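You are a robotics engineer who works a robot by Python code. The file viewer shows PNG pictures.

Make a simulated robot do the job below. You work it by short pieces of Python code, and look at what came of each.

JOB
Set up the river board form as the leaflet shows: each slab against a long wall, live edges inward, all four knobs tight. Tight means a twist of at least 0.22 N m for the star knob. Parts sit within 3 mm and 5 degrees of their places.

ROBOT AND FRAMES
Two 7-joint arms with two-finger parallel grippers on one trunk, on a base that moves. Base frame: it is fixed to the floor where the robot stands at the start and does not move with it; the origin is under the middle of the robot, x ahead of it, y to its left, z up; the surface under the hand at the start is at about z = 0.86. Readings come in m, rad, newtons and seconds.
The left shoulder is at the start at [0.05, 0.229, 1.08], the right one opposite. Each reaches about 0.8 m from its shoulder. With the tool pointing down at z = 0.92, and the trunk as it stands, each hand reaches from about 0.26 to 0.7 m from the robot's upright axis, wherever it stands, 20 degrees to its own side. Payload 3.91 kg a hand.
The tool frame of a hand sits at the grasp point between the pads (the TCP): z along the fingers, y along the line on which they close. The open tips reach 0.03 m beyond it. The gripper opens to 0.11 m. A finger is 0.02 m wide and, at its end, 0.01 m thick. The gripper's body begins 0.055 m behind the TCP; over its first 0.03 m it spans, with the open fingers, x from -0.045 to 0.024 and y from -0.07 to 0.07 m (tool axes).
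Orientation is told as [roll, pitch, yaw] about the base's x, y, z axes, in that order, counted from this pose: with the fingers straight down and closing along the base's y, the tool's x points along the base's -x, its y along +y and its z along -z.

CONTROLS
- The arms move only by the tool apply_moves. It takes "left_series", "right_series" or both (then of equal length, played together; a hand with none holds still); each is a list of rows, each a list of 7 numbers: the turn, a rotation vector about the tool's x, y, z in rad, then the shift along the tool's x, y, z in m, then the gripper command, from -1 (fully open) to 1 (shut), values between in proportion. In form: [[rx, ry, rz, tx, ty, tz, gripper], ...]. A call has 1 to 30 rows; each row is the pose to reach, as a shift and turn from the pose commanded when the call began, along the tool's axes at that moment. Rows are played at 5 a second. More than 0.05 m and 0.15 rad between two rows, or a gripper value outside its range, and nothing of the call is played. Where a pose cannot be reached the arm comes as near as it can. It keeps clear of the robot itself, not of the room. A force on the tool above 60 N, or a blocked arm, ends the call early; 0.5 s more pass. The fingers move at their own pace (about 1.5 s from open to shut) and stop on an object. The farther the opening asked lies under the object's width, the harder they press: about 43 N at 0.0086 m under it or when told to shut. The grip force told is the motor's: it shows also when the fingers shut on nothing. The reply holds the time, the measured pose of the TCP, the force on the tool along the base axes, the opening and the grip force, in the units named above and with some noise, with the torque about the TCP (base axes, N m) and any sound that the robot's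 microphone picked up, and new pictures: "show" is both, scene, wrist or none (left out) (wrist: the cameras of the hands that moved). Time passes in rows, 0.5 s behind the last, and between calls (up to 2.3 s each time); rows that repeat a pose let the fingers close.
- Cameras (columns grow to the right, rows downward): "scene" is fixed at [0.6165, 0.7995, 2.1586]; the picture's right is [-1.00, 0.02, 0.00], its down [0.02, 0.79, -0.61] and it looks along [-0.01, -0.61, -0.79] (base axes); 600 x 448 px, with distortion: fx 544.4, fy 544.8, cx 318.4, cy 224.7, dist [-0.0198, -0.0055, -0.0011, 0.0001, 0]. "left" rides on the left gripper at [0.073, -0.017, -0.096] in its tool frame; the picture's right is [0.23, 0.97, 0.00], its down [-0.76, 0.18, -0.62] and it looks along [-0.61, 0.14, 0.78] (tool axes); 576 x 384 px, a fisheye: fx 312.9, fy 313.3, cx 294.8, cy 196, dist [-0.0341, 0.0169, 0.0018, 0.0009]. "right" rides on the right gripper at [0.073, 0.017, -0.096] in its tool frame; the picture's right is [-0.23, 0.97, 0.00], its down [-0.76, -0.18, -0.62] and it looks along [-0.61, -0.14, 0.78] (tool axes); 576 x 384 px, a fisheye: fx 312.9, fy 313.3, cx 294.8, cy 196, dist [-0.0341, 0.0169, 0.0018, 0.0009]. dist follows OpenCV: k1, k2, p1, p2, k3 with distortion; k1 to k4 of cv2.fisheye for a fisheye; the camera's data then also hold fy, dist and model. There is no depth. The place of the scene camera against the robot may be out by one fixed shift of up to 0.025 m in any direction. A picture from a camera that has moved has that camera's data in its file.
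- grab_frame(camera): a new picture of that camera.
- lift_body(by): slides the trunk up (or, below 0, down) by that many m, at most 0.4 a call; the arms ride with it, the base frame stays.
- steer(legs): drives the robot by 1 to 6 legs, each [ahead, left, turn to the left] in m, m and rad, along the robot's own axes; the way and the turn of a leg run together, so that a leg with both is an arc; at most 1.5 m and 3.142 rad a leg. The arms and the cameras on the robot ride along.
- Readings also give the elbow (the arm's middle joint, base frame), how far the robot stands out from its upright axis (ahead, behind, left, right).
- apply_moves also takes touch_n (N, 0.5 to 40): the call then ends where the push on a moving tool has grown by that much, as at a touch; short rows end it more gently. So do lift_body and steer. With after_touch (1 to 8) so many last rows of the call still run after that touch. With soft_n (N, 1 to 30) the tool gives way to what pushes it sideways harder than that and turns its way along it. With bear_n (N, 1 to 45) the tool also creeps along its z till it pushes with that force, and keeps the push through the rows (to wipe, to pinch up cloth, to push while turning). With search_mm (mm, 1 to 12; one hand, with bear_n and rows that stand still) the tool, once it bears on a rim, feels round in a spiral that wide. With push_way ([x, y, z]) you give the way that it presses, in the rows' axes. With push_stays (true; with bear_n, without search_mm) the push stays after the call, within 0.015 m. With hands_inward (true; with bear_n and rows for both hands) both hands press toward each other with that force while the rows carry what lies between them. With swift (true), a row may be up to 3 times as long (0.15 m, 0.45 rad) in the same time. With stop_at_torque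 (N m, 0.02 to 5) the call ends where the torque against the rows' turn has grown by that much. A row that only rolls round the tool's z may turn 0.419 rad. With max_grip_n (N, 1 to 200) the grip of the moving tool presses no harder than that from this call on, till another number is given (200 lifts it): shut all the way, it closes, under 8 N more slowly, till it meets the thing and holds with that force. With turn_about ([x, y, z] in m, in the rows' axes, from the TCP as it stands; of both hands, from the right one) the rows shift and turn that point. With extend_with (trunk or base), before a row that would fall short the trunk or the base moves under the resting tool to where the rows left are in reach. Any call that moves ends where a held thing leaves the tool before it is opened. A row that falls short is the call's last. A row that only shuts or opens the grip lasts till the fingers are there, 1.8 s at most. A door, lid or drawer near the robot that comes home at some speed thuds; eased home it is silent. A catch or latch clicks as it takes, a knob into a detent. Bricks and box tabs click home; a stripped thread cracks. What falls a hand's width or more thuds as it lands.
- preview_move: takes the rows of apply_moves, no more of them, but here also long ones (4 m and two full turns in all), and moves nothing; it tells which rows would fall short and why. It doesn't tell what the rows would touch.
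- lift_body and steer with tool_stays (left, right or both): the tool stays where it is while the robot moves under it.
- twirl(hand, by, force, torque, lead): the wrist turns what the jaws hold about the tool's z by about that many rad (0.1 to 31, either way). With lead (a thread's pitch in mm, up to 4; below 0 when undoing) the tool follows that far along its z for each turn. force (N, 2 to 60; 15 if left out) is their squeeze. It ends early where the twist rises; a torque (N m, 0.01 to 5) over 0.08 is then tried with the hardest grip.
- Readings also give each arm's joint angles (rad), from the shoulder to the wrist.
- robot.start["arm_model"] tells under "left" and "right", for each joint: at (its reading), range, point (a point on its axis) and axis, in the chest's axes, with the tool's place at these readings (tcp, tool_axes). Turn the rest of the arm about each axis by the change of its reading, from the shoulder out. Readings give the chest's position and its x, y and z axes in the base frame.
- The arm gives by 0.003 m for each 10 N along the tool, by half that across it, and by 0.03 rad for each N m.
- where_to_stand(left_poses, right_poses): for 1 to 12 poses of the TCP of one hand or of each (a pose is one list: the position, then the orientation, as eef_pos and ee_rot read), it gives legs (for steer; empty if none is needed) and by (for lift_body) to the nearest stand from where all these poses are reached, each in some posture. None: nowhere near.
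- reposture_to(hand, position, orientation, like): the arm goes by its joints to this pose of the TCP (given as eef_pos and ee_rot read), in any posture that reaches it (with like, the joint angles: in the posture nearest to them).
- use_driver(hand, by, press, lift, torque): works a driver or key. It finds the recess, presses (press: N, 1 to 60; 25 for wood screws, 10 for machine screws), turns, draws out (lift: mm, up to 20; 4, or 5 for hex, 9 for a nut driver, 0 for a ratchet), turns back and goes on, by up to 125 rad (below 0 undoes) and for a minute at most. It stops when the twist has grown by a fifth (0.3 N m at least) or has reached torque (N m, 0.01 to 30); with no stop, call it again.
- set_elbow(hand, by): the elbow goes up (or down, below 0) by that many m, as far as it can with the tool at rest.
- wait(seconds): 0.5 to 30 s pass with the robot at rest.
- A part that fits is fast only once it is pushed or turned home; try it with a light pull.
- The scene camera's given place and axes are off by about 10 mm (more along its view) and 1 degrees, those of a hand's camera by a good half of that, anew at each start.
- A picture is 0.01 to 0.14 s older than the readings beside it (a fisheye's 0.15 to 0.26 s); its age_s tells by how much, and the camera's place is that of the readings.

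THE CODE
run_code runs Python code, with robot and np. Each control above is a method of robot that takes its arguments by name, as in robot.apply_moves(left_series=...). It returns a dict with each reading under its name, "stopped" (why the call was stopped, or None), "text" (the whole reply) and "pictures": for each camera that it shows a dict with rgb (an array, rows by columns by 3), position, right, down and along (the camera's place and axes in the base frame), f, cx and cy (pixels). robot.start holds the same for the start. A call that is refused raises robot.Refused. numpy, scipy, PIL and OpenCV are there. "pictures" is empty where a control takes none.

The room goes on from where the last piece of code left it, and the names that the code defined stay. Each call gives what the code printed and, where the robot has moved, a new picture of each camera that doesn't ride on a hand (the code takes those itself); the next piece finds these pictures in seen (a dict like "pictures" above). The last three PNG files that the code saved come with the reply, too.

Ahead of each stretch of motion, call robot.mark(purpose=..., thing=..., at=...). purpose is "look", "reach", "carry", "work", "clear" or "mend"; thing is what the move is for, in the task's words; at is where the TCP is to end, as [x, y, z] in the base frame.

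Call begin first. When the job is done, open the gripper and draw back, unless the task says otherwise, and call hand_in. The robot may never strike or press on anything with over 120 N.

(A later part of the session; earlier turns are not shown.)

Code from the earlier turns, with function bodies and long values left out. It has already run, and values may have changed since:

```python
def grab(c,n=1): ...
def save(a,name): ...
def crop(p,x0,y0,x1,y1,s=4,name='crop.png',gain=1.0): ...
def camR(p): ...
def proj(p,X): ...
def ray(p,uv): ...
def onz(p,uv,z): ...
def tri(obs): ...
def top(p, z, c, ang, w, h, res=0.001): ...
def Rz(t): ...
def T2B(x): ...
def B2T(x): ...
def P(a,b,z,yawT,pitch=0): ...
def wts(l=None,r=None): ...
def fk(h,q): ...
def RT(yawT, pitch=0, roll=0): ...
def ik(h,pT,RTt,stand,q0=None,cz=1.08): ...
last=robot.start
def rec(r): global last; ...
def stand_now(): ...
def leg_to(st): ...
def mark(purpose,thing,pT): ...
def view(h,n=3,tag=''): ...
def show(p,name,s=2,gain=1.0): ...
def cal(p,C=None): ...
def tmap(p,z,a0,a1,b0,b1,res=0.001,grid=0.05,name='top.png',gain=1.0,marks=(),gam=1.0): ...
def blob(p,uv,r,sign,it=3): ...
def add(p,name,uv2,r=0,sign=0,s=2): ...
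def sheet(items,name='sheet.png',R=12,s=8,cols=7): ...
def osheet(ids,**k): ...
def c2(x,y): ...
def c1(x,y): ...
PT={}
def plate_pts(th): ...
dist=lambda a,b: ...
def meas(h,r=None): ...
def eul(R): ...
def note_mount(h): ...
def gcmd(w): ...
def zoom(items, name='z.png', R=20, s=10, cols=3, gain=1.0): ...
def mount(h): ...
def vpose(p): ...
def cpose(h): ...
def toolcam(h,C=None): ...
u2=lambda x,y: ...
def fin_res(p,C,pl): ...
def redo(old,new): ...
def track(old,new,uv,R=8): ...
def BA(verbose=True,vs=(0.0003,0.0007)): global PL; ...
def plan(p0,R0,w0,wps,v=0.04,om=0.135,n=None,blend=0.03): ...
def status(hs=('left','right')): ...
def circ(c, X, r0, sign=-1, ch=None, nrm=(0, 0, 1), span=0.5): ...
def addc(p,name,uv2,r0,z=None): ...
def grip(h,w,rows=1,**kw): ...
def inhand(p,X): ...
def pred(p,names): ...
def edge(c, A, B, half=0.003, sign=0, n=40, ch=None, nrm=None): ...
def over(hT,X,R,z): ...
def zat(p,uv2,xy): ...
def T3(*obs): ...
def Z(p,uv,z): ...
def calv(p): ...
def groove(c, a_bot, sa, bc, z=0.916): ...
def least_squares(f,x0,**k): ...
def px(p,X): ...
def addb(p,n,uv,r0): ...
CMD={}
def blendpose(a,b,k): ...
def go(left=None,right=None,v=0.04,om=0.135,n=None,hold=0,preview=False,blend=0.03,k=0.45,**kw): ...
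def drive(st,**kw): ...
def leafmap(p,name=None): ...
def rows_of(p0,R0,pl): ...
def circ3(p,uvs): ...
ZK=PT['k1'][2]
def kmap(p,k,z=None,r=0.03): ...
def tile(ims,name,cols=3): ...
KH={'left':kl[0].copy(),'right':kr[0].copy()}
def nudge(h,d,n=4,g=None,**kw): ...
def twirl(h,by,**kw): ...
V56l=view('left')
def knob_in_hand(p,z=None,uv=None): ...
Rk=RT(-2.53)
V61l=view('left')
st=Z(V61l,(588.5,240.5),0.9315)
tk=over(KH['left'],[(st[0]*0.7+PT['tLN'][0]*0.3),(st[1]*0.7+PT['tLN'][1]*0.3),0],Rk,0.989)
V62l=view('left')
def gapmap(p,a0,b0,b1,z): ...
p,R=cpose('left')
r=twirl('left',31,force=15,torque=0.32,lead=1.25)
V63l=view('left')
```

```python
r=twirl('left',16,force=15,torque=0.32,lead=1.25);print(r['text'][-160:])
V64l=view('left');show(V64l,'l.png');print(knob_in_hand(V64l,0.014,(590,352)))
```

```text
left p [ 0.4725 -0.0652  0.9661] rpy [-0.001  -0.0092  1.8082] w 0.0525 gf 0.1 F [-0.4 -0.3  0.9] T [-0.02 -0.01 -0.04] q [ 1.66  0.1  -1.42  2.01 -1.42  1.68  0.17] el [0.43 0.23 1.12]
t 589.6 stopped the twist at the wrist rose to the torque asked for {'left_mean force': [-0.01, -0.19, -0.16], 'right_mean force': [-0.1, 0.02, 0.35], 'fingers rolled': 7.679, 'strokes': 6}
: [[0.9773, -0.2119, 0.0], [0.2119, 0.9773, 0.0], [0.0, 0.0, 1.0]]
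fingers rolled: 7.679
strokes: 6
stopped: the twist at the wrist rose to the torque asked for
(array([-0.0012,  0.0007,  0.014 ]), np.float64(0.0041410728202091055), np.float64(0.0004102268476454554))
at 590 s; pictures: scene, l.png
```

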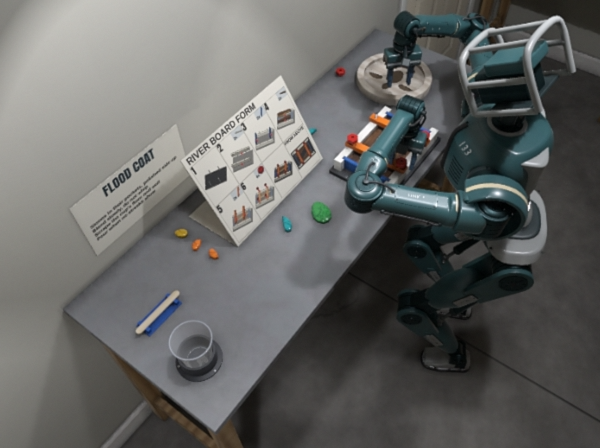

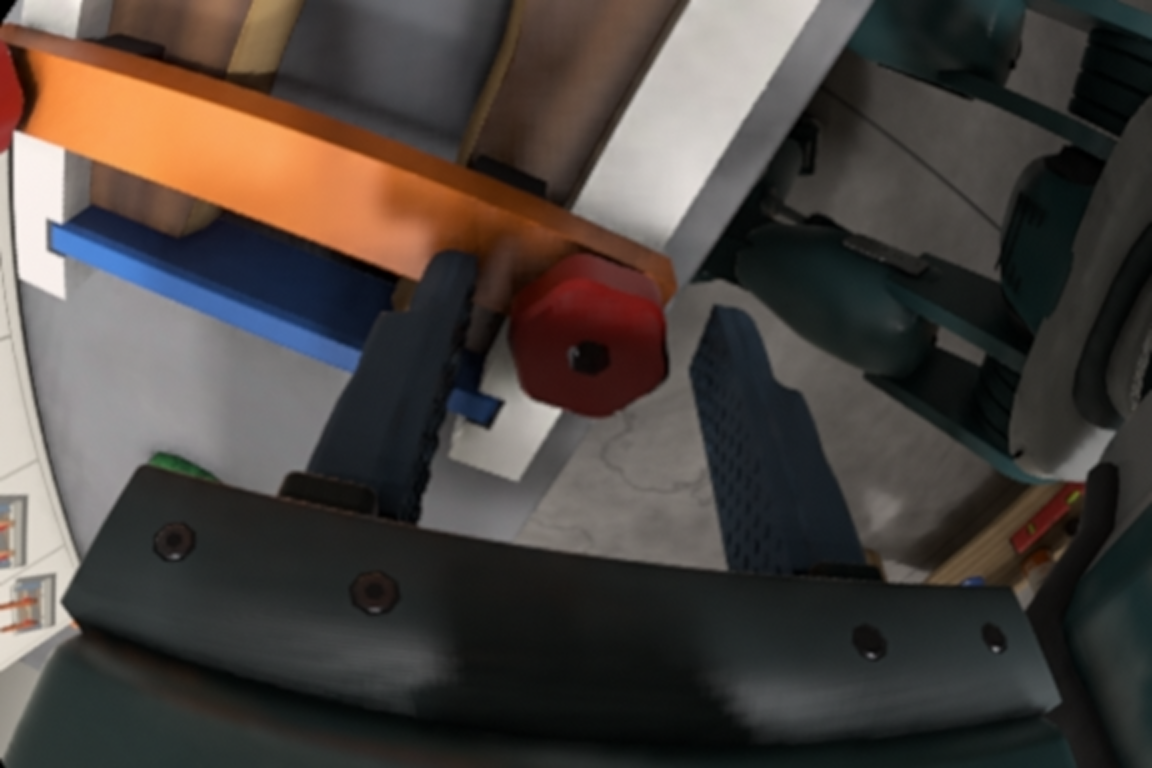

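```python
pl,Rl=cpose('left');k4=PT['k4'].copy()
mark('reach','star knob',[k4[0],k4[1],0.896])
LW=[(pl+[0,0,0.04],RT(eul(Rl)[2]),None,0.02),((0.45,0.20,1.03),RT(1.3))]
RW=[((0.80,-0.37,1.0),RT(-0.15)),((k4[0]-0.025,k4[1],0.957),RT(-0.02))]
go(right=RW+[((k4[0],k4[1],0.896),None)],preview=True)
go(left=LW,right=RW,hold=2)
V65r=view('right');show(V65r,'r.png');print(pred(V65r,['k4']));tile([kmap(V65r,'k4')],'m1.png')
```

```text
11 every row is in reach
left p [0.4484 0.2008 1.029 ] rpy [-0.0009  0.0025  1.3027] w 0.0525 gf 0.1 F [ 0.1 -0.3 -0.7] T [ 0.04 -0.01 -0.02] q [ 1.76  0.95 -1.34  2.1  -1.27  1.84 -1.06] el [0.23 0.39 1.14]
right p [ 0.8894 -0.3923  0.9573] rpy [ 0.0012 -0.004  -0.0231] w 0.0529 gf 0.0 F [0.9 0.1 0.4] T [-0.    0.02  0.  ] q [ 1.47  1.03 -1.18  1.04 -1.77  1.8  -2.72] el [ 0.61 -0.49  1.09]
t 592.5 stopped None {'left_mean force': [-0.02, 0.39, 0.42], 'right_mean force': [-0.07, -0.02, 0.31]}
{'k4': array([586. , 311.7])}
at 592 s; pictures: scene, r.png, m1.png
```

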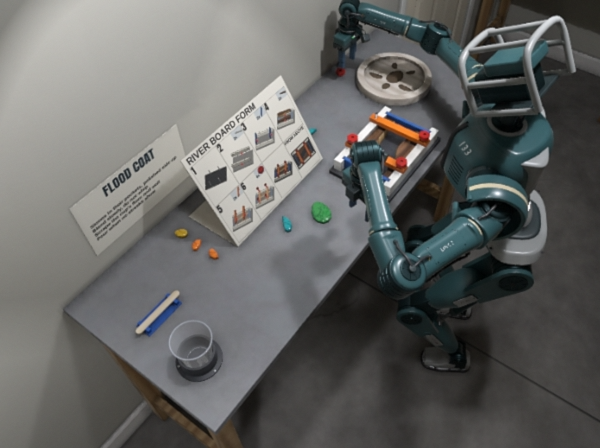

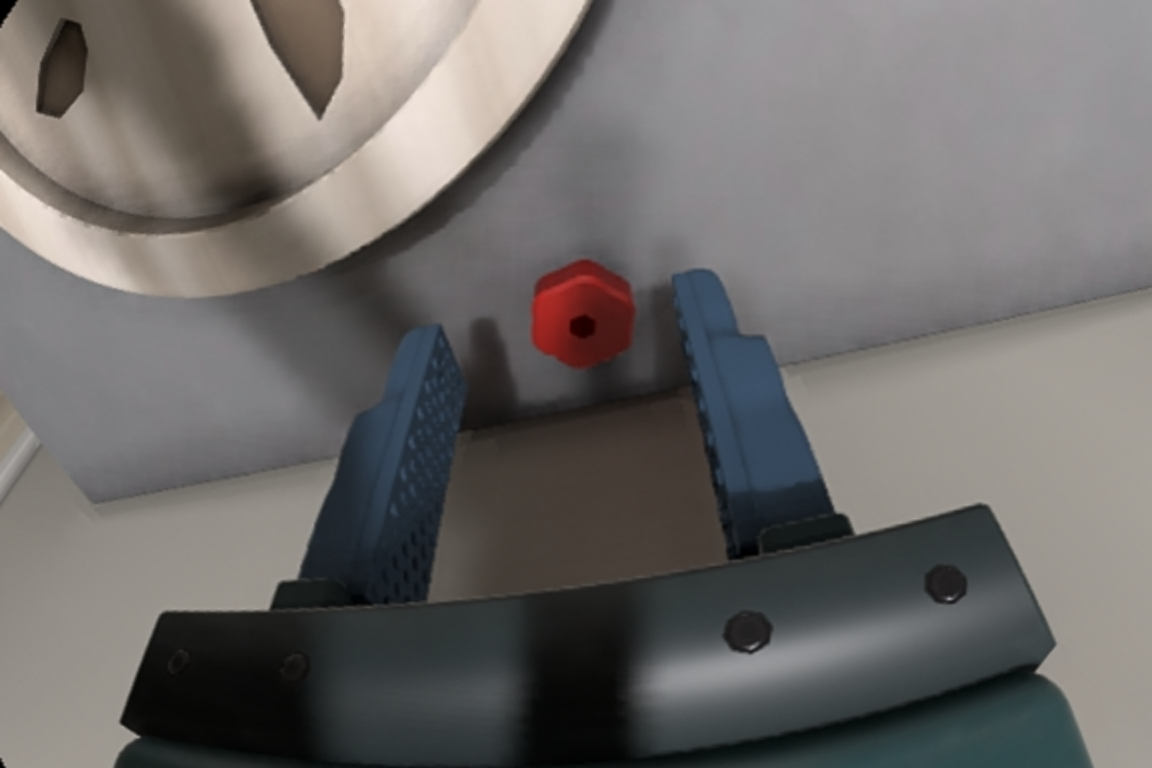

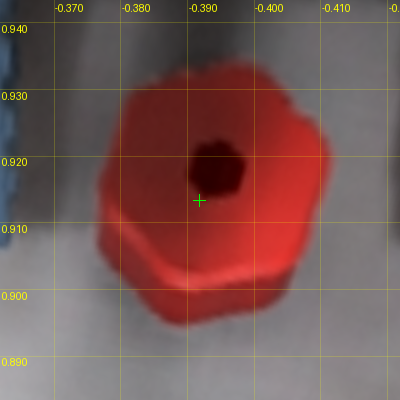

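```python
c=cal(V65r);X=circ(c,Z(V65r,(582,326),ZK),0.0042,ch=c['rgb'][...,0]);print(X,'table edge',Z(V65r,(575,411),0.8595))
gr=np.array([X[0][0]-0.0003,X[0][1],0.8962])
go(right=[(gr+[0,0,0.03],RT(-0.02),0.048),(gr,None)],v=0.006,blend=0.003,touch_n=4)
if last['stopped'] is None:
    V66r=view('right');print(knob_in_hand(V66r,None,(562,370)))
    grip('right',0.0)
    V67r=view('right');show(V67r,'r.png');kr=knob_in_hand(V67r,None,(562,370));print(kr)
```

```text
(array([ 0.918 , -0.3943,  0.8818]), np.float64(0.004229324859483742), np.float64(0.00018888473102675492)) table edge [ 0.9703 -0.4103  0.8595]
right p [ 0.917  -0.3932  0.8973] rpy [-0.0012 -0.0027 -0.023 ] w 0.0478 gf 0.0 F [-0.4  0.6  0. ] T [0.   0.01 0.02] q [ 1.4   0.93 -1.21  0.82 -1.8   1.66 -2.83] el [ 0.62 -0.46  1.06]
t 596.1 stopped None {}
(array([ 0.0006, -0.0012,  0.0155]), np.float64(0.004304762952897437), np.float64(0.0001461932196153235))
right p [ 0.9171 -0.3929  0.8969] rpy [-0.0007 -0.0018 -0.0142] w 0.0328 gf 42.4 F [-0.3 -0.1 -0.5] T [ 0.03 -0.04 -0.06] q [ 1.4   0.93 -1.21  0.82 -1.8   1.66 -2.84] el [ 0.62 -0.46  1.06]
t 596.9 stopped None {'left_mean force': [0.06, 0.01, -0.12], 'right_mean force': [0.27, 0.04, 0.21]}
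(array([ 0.0008, -0.0002,  0.0151]), np.float64(0.004273920130989835), np.float64(0.00017792275319851932))
at 597 s; pictures: scene, r.png
```

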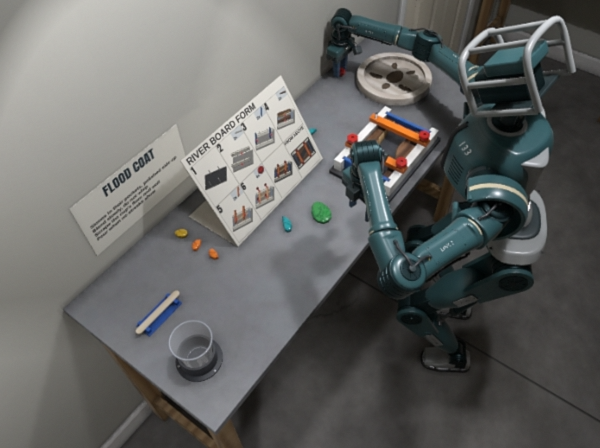

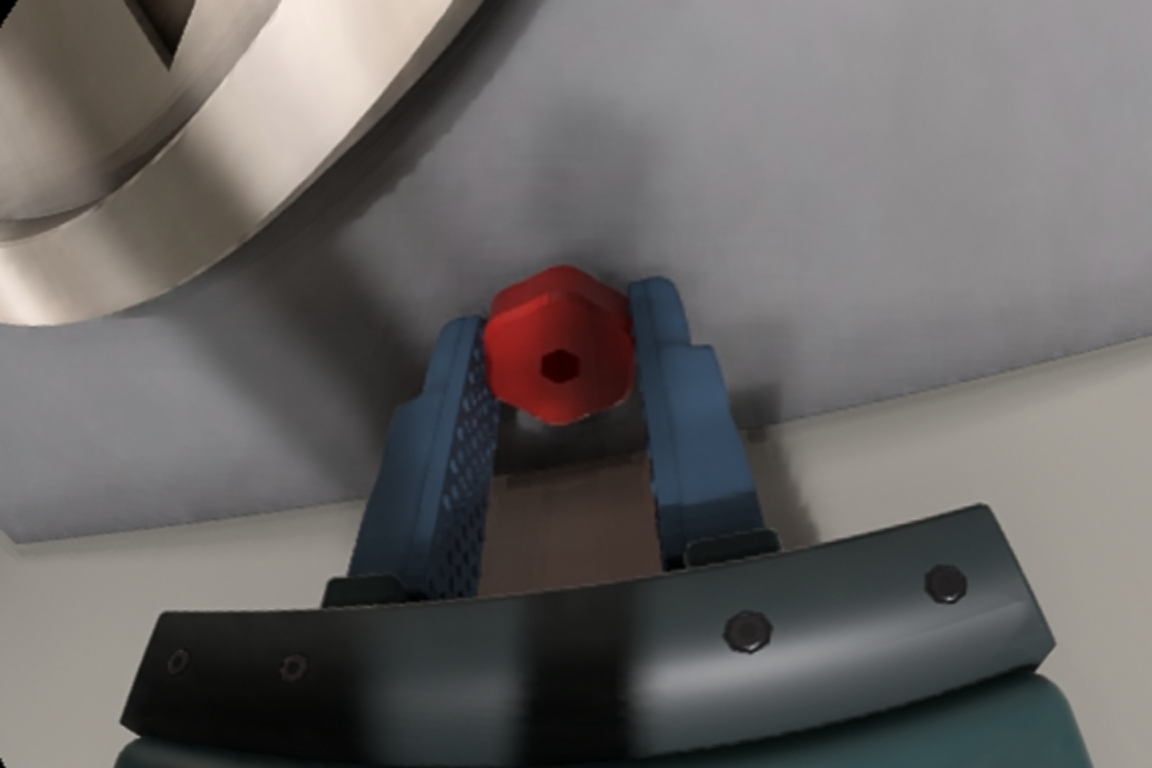

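```python
KH['right']=kr[0].copy();Rk=RT(-0.6);tk=over(KH['right'],PT['tRF'],Rk,1.0)
mark('carry','star knob',[tk[0],tk[1],0.973])
pr,Rr=cpose('right')
RW=[(pr+[-0.005,0,0.04],None,None,0.025),((0.86,-0.36,1.0),RT(-0.15)),((0.69,-0.235,1.012),Rk),(tk+[0.006,-0.004,0.005],None,None,0.03),(tk,None,None,0.008)]
go(right=RW,preview=True,hold=2)
go(right=RW,hold=2)
V68r=view('right');show(V68r,'r.png');p,R=cpose('right');print('err',tk-p,knob_in_hand(V68r,KH['right'][2],(561,367)))
u=px(V68r,PT['tRF']-[0,0,0.0175]);print(u);zoom([(V68r,u)],R=20,s=14,gain=1.3)
```

```text
14 every row is in reach
right p [ 0.6481 -0.2052  1.0013] rpy [-0.002   0.0047 -0.597 ] w 0.0328 gf 42.7 F [0.1 0.1 0. ] T [0.01 0.01 0.04] q [ 1.59  1.05 -1.24  2.09 -1.38  1.86 -1.04] el [ 0.61 -0.49  1.1 ]
t 600.2 stopped None {'left_mean force': [-0.02, 0.12, 0.17], 'right_mean force': [-0.08, 0.29, -0.06]}
err [-0.0001  0.0003 -0.0013] (array([ 0.0007, -0.0001,  0.0151]), np.float64(0.004324564975052113), np.float64(0.00015305696421908304))
[564.9 253.6]
at 600 s; pictures: scene, r.png, z.png
```

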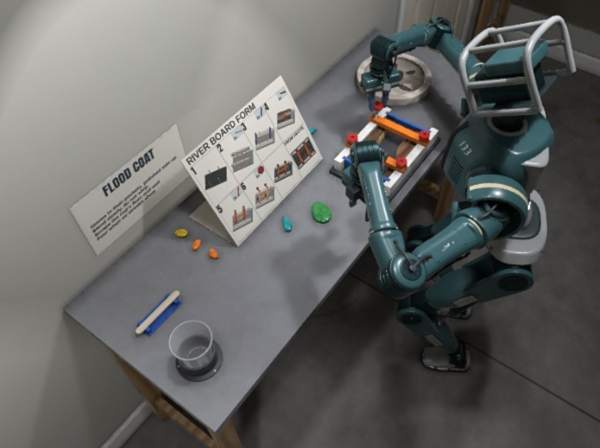

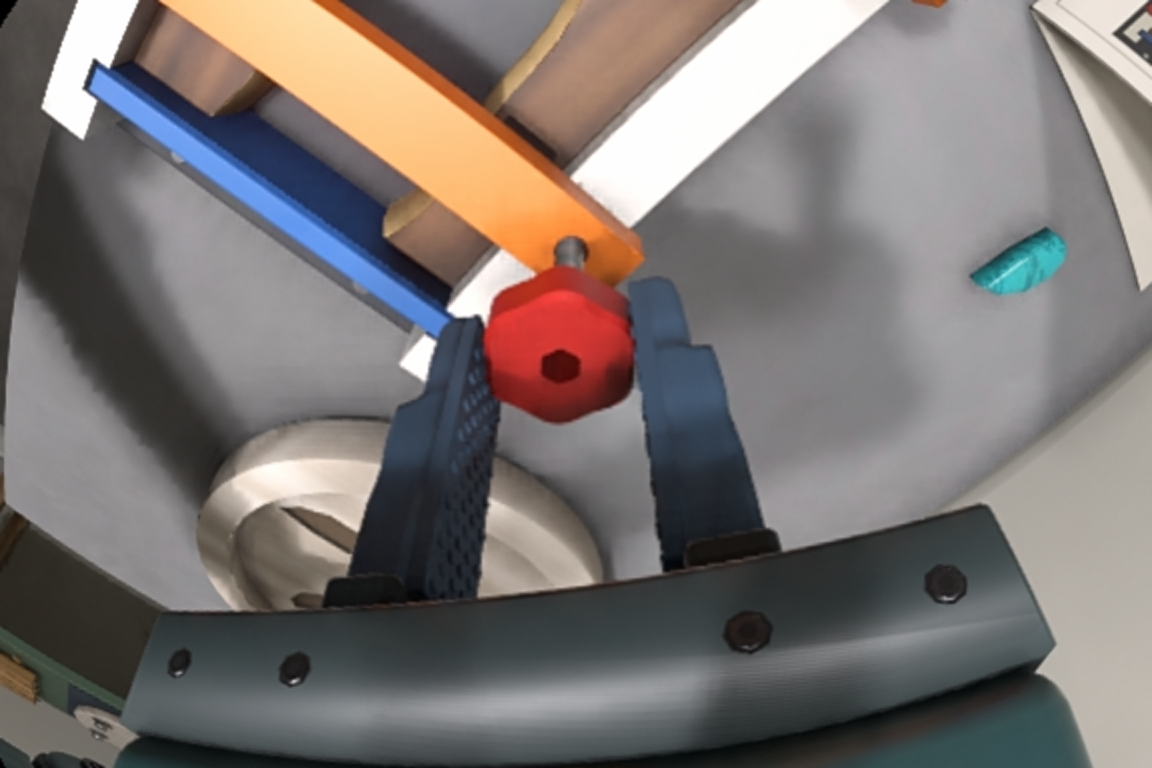

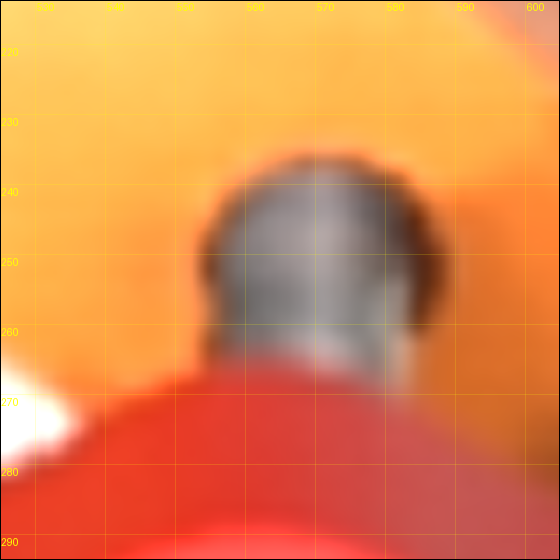

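```python
st=Z(V68r,(569.8,250),0.9315);print(st,PT['tRF'])
tk=over(KH['right'],[(st[0]*0.7+PT['tRF'][0]*0.3),(st[1]*0.7+PT['tRF'][1]*0.3),0],Rk,0.990)
CMD['right']=blendpose(CMD['right'],cpose('right'),0.4)
go(right=[(tk+[0,0,0.001],Rk,None,0.003),(tk-[0,0,0.021],Rk,None,0.0025)],v=0.0025,blend=0,touch_n=3.5)
V69r=view('right');show(V69r,'r.png');print(knob_in_hand(V69r,KH['right'][2],(561,367)))
```

```text
[ 0.6475 -0.2028  0.9315] [ 0.6473 -0.2046  0.9489]
right p [ 0.6486 -0.2057  0.9769] rpy [-0.0003  0.0011 -0.599 ] w 0.0328 gf 43.0 F [ 0.9 -1.1 -0.6] T [-0.01 -0.02  0.01] q [ 1.53  1.06 -1.26  2.11 -1.44  1.81 -1.05] el [ 0.61 -0.5   1.09]
t 603.2 stopped stopped in row 13 (right hand): the force on the tool changed by as much as was asked; the commanded pose now lies on the row's line, as far along as the tool got {'stopped in row 13 (right hand)': "the force on the tool changed by as much as was asked; the commanded pose now lies on the row's line, as far along as the tool got"}
(array([ 0.0007, -0.0002,  0.0151]), np.float64(0.00428559547463377), np.float64(0.0001617024235761619))
at 603 s; pictures: scene, r.png
```

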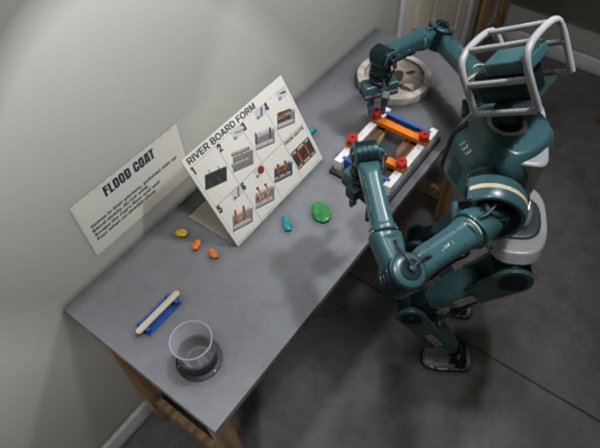

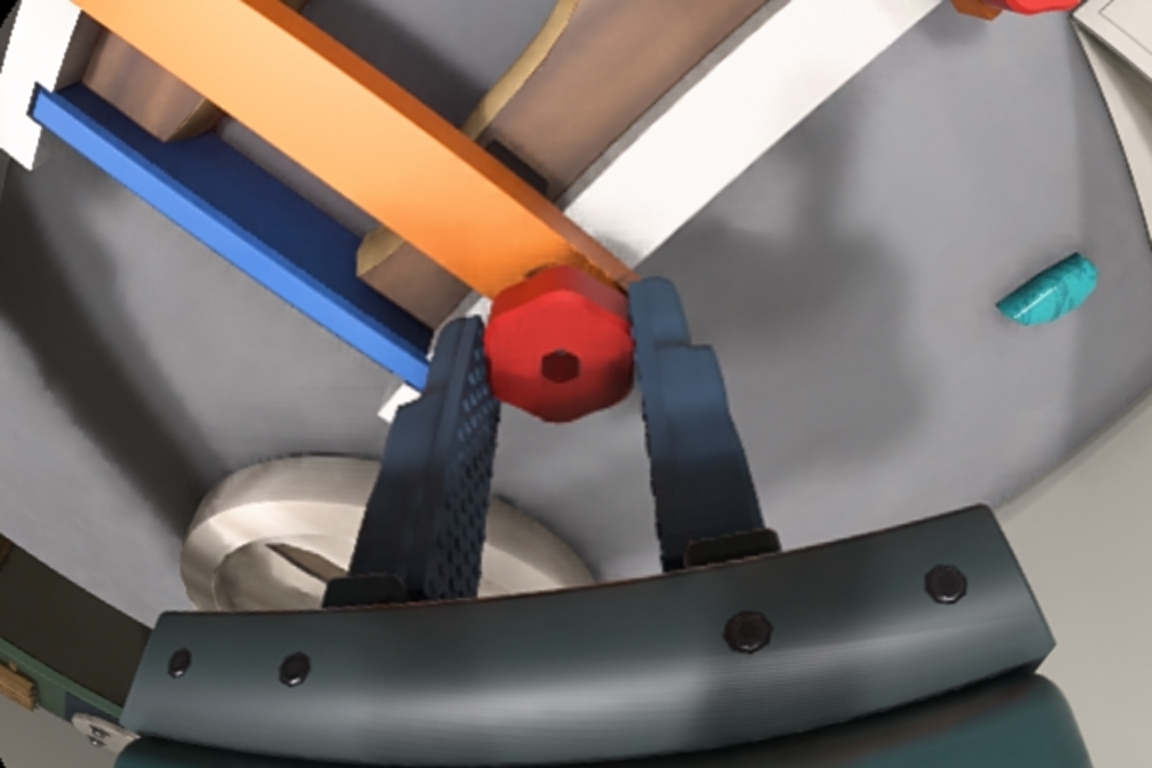

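```python
nudge('right',[0.0002,-0.0003,-0.007],n=6,touch_n=4.5)
```

```text
right p [ 0.6486 -0.2045  0.972 ] rpy [-0.0033 -0.0016 -0.5976] w 0.0328 gf 42.5 F [-0.1 -1.  -0.5] T [-0.03 -0.01  0.01] q [ 1.53  1.06 -1.27  2.12 -1.45  1.81 -1.05] el [ 0.61 -0.49  1.09]
t 604.9 stopped stopped in row 6 (right hand): the force on the tool changed by as much as was asked; the commanded pose now lies on the row's line, as far along as the tool got {'stopped in row 6 (right hand)': "the force on the tool changed by as much as was asked; the commanded pose now lies on the row's line, as far along as the tool got"}
at 605 s; pictures: scene
```

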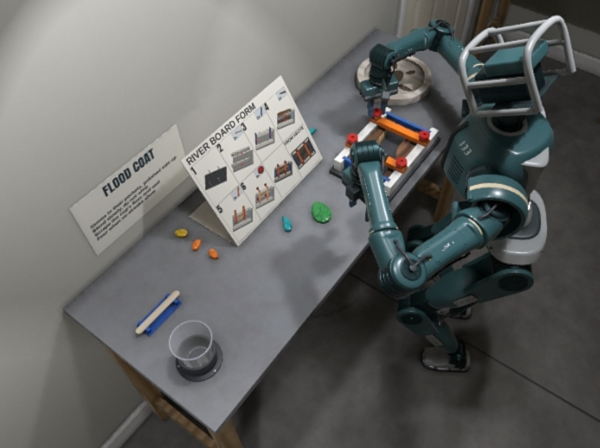

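```python
mark('work','star knob',[PT['tRF'][0],PT['tRF'][1],0.9685])
r=twirl('right',31,force=15,torque=0.32,lead=1.25);print(r['text'][-120:])
V70r=view('right');show(V70r,'r.png');print(knob_in_hand(V70r,0.015,(561,367)))
```

```text
right p [ 0.6476 -0.2053  0.9709] rpy [-0.0068  0.0066  2.0118] w 0.0512 gf 0.1 F [ 0.1  0.2 -0.6] T [-0.02  0.01 -0.01] q [ 1.2   0.97 -0.89  2.13 -1.56  2.    2.64] el [ 0.61 -0.48  1.04]
t 666.8 stopped None {'left_mean force': [-0.09, 0.05, -0.07], 'right_mean force': [-0.21, -0.21, -0.22], 'fingers rolled': 19.373, 'strokes': 7}
, 1.0931]
chest axes: [[0.9773, -0.2119, 0.0], [0.2119, 0.9773, 0.0], [0.0, 0.0, 1.0]]
fingers rolled: 19.373
strokes: 7
(array([-0.0004, -0.0002,  0.015 ]), np.float64(0.004014452719530411), np.float64(0.0005518637958267461))
at 667 s; pictures: scene, r.png
```

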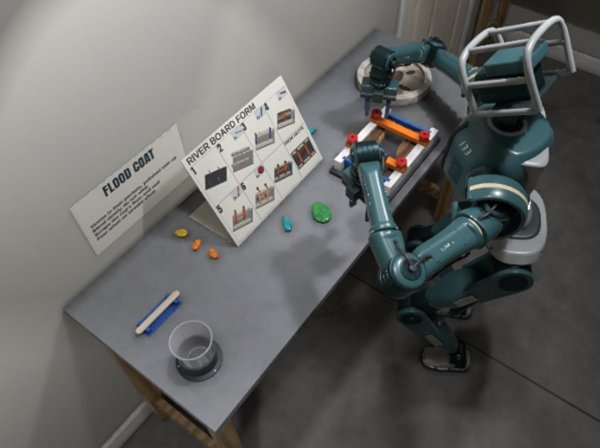

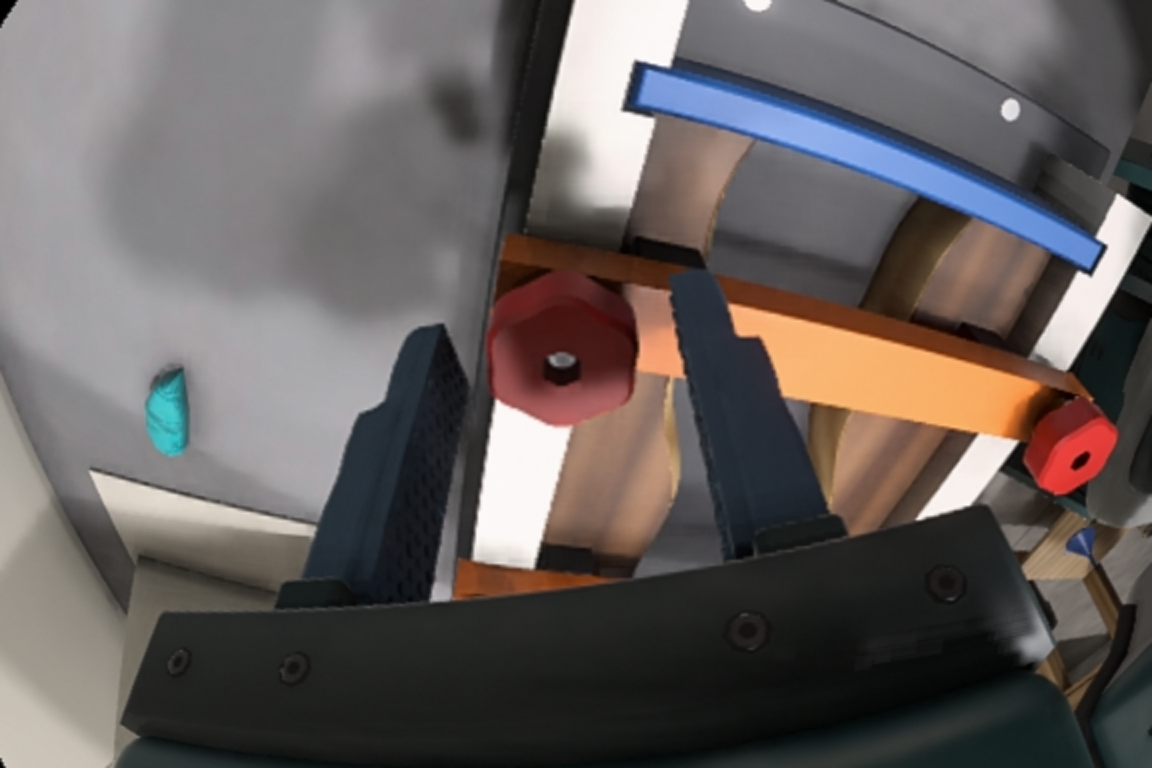

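```python
r=twirl('right',16,force=15,torque=0.32,lead=1.25);print(r['text'][-120:])
V71r=view('right');show(V71r,'r.png');print(knob_in_hand(V71r,0.015,(561,367)))
```

```text
right p [ 0.6465 -0.203   0.9687] rpy [0.0013 0.0189 2.676 ] w 0.0514 gf 0.1 F [ 0.4  0.2 -0.4] T [-0.01 -0.02  0.03] q [ 1.17  0.95 -0.85  2.13 -1.58  2.02  1.98] el [ 0.61 -0.47  1.03]
t 714.4 stopped the twist at the wrist rose to the torque asked for {'left_mean force': [-0.22, -0.21, 0.09], 'right_mean force': [0.06, 0.16, -0.18], 'fingers rolled': 8.727, 'strokes': 5}
73, 0.0], [0.0, 0.0, 1.0]]
fingers rolled: 8.727
strokes: 5
stopped: the twist at the wrist rose to the torque asked for
(array([0.0009, 0.0001, 0.015 ]), np.float64(0.004859563371456208), np.float64(0.00041242271452828107))
at 714 s; pictures: scene, r.png
```

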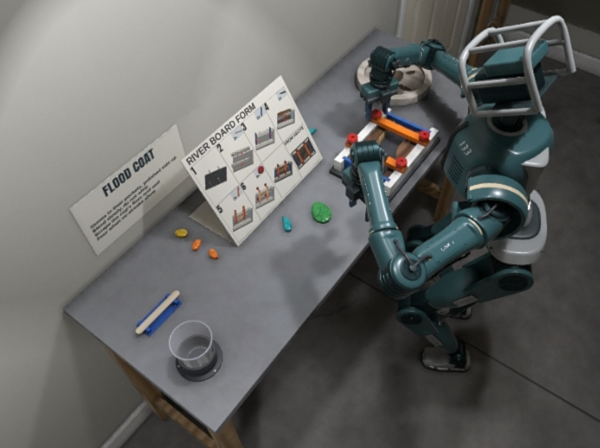

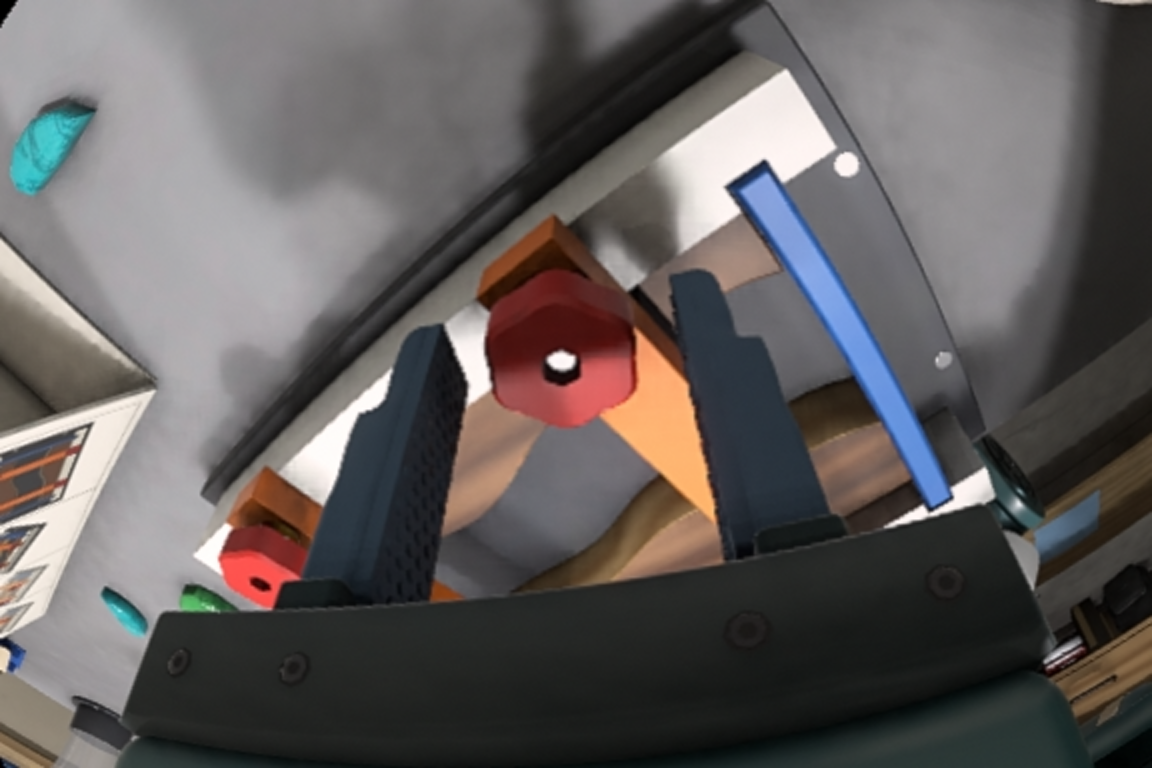

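```python
pr,Rr=cpose('right');pl,Rl=cpose('left')
mark('clear','star knob',[0.58,-0.42,1.05])
RW=[(pr+[0,0,0.04],RT(eul(Rr)[2]),None,0.02),((0.60,-0.25,1.05),RT(2.3),0.11)]
go(right=RW,preview=True,hold=2)
go(right=RW,hold=2)
V72r=view('right',6);show(V72r,'r.png')
tmap(V72r,0.9155,0.43,0.69,-0.32,0.05,0.0003,0.02,'m1.png',gain=1.2)
```

```text
7 every row is in reach
right p [ 0.6001 -0.2519  1.0502] rpy [-0.0014  0.0036  2.3022] w 0.1099 gf 0.1 F [-0.2 -0.9 -0.5] T [ 0.01 -0.03  0.01] q [ 1.72  1.18 -1.15  2.23 -1.17  1.97  2.41] el [ 0.58 -0.53  1.12]
t 716.3 stopped None {'left_mean force': [-0.16, 0.04, 0.14], 'right_mean force': [-0.51, 0.05, -0.03]}
at 716 s; pictures: scene, r.png, m1.png
```

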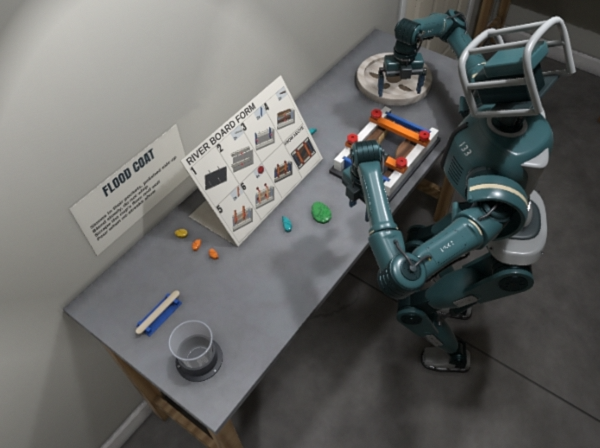

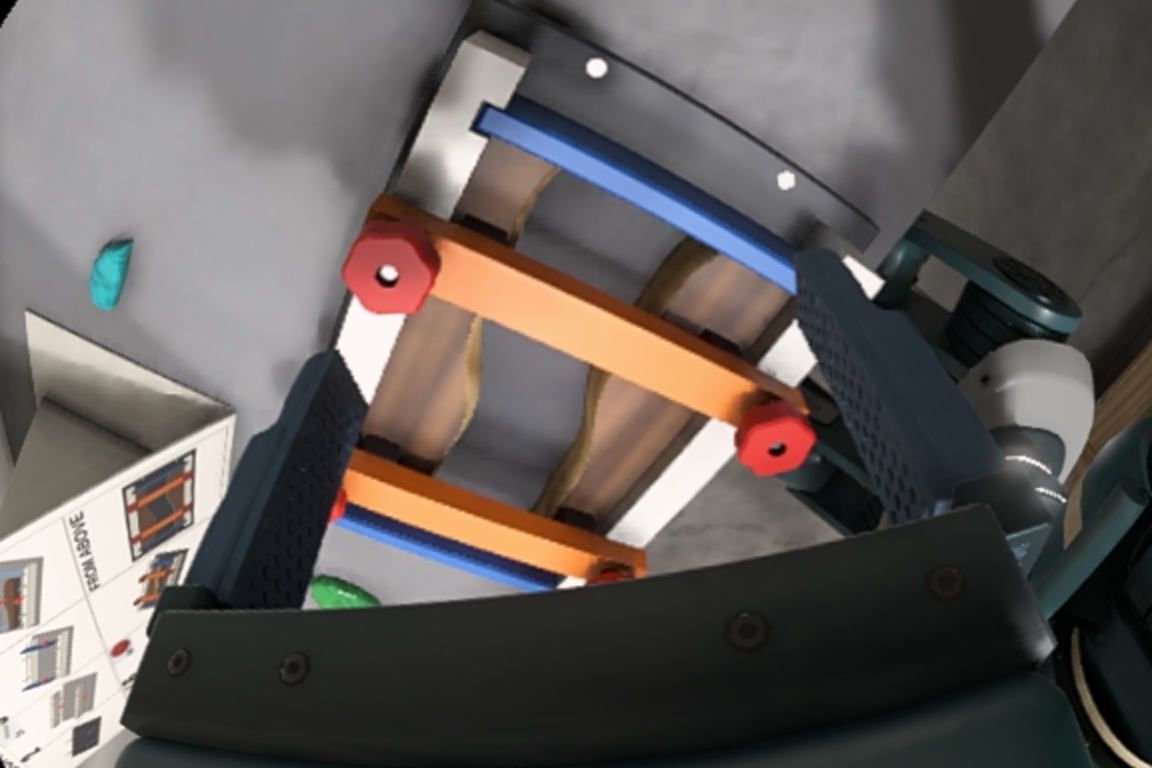

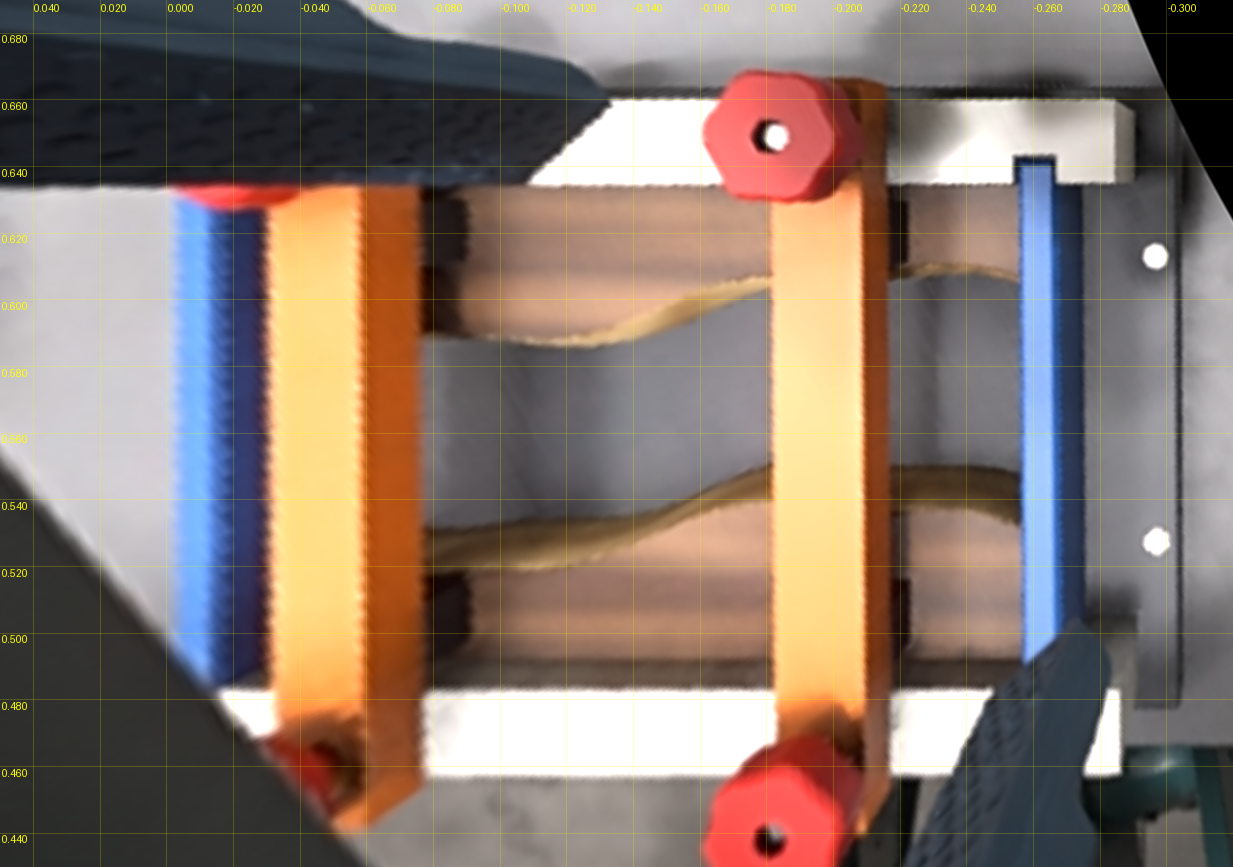

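```python
from PIL import Image
r = robot.grab_frame(camera="scene")
p = r["pictures"]["scene"]
Image.fromarray(np.asarray(p["rgb"]).astype(np.uint8)).resize((1200,896), Image.LANCZOS).save("final_scene0.png")
r2 = robot.grab_frame(camera="right")
p2 = r2["pictures"]["right"]
Image.fromarray(np.asarray(p2["rgb"]).astype(np.uint8)).resize((1152,768), Image.LANCZOS).save("final_right0.png")
print(r["text"][:1500])
```

```text
taken
at 716 s; pictures: final_scene0.png, final_right0.png
```

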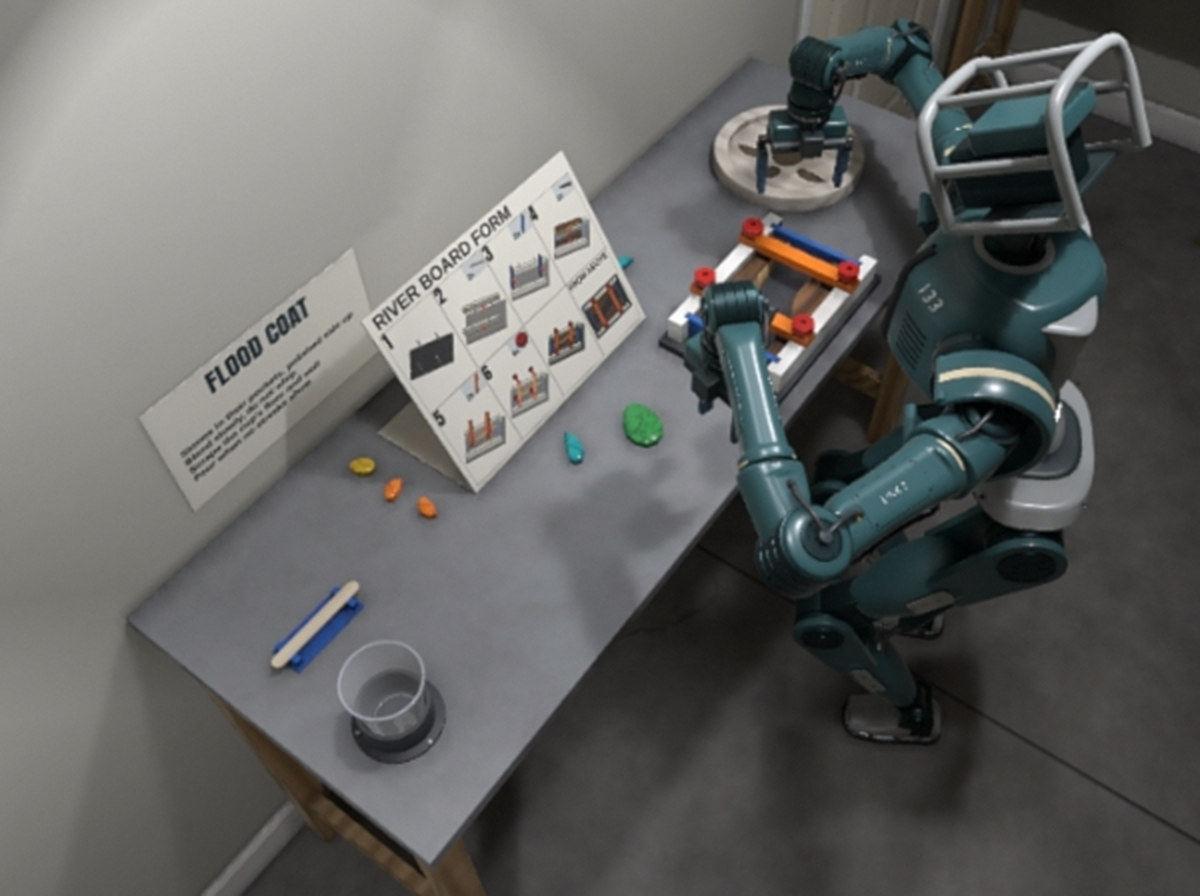

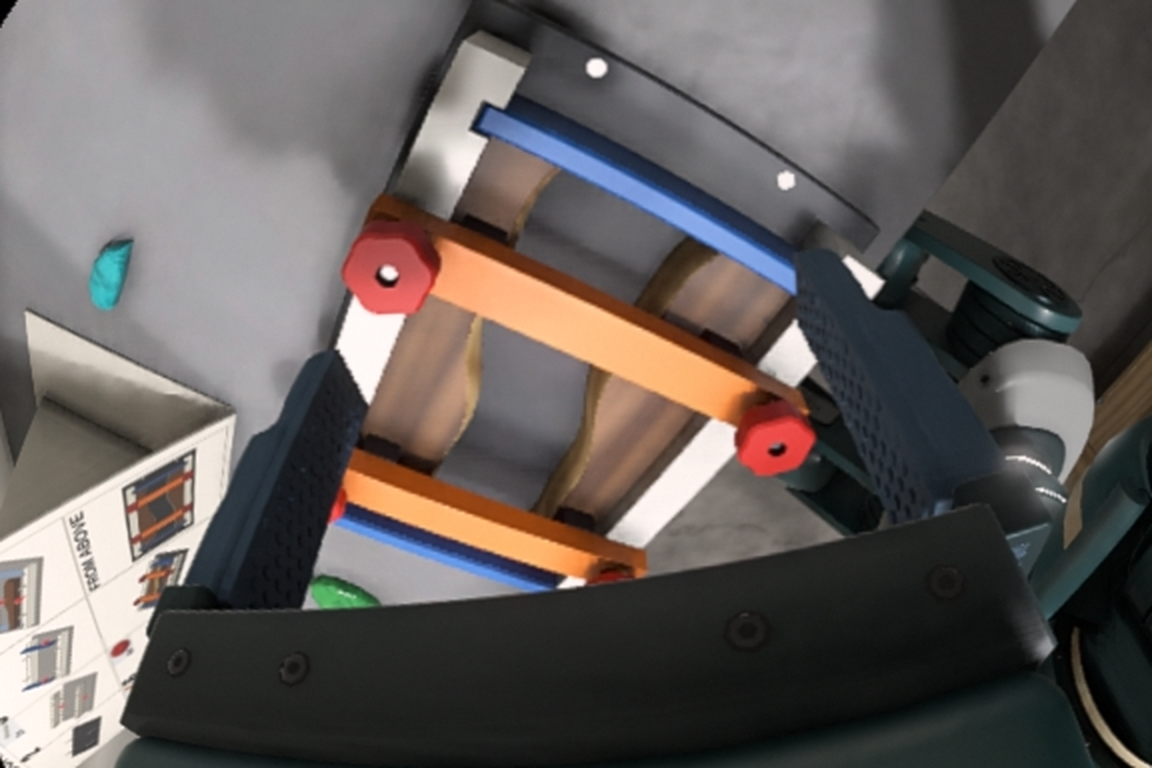

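```python
mark("clear","star knob",(0.58,-0.40,1.06))
r=go(right=[((0.58,-0.40,1.06),None)], left=[((0.448,0.201,1.029),None,0.11)])
print(r["stopped"])
p = robot.grab_frame(camera="scene")["pictures"]["scene"]
im=Image.fromarray(np.asarray(p["rgb"]).astype(np.uint8))
im.crop((300,60,480,240)).resize((900,900), Image.LANCZOS).save("final_scene1.png")
p2 = robot.grab_frame(camera="right")["pictures"]["right"]
Image.fromarray(np.asarray(p2["rgb"]).astype(np.uint8)).resize((1152,768), Image.LANCZOS).save("final_right1.png")
p3 = robot.grab_frame(camera="left")["pictures"]["left"]
Image.fromarray(np.asarray(p3["rgb"]).astype(np.uint8)).resize((1152,768), Image.LANCZOS).save("final_left1.png")
```

```text
left p [0.4471 0.2007 1.0293] rpy [-0.0006  0.0033  1.3016] w 0.1097 gf 0.0 F [ 0.3 -0.2  0.4] T [ 0.02  0.02 -0.02] q [ 1.76  0.96 -1.35  2.11 -1.28  1.83 -1.06] el [0.23 0.39 1.14]
right p [ 0.5863 -0.3469  1.0564] rpy [-0.001   0.0024  2.3038] w 0.1099 gf 0.0 F [ 0.1  0.2 -0.6] T [-0.01 -0.03 -0.03] q [ 1.69  1.54 -1.06  2.3  -1.12  2.02  2.12] el [ 0.5  -0.6   1.11]
t 718.0 stopped None {'right hand out of reach, approached as far as the arm can': 'row 4 (row 4: joint 6 at its end (1 is at the shoulder); short by 0.017 m and 0.0 rad)'}
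None
at 718 s; pictures: scene, final_scene1.png, final_right1.png, final_left1.png
```

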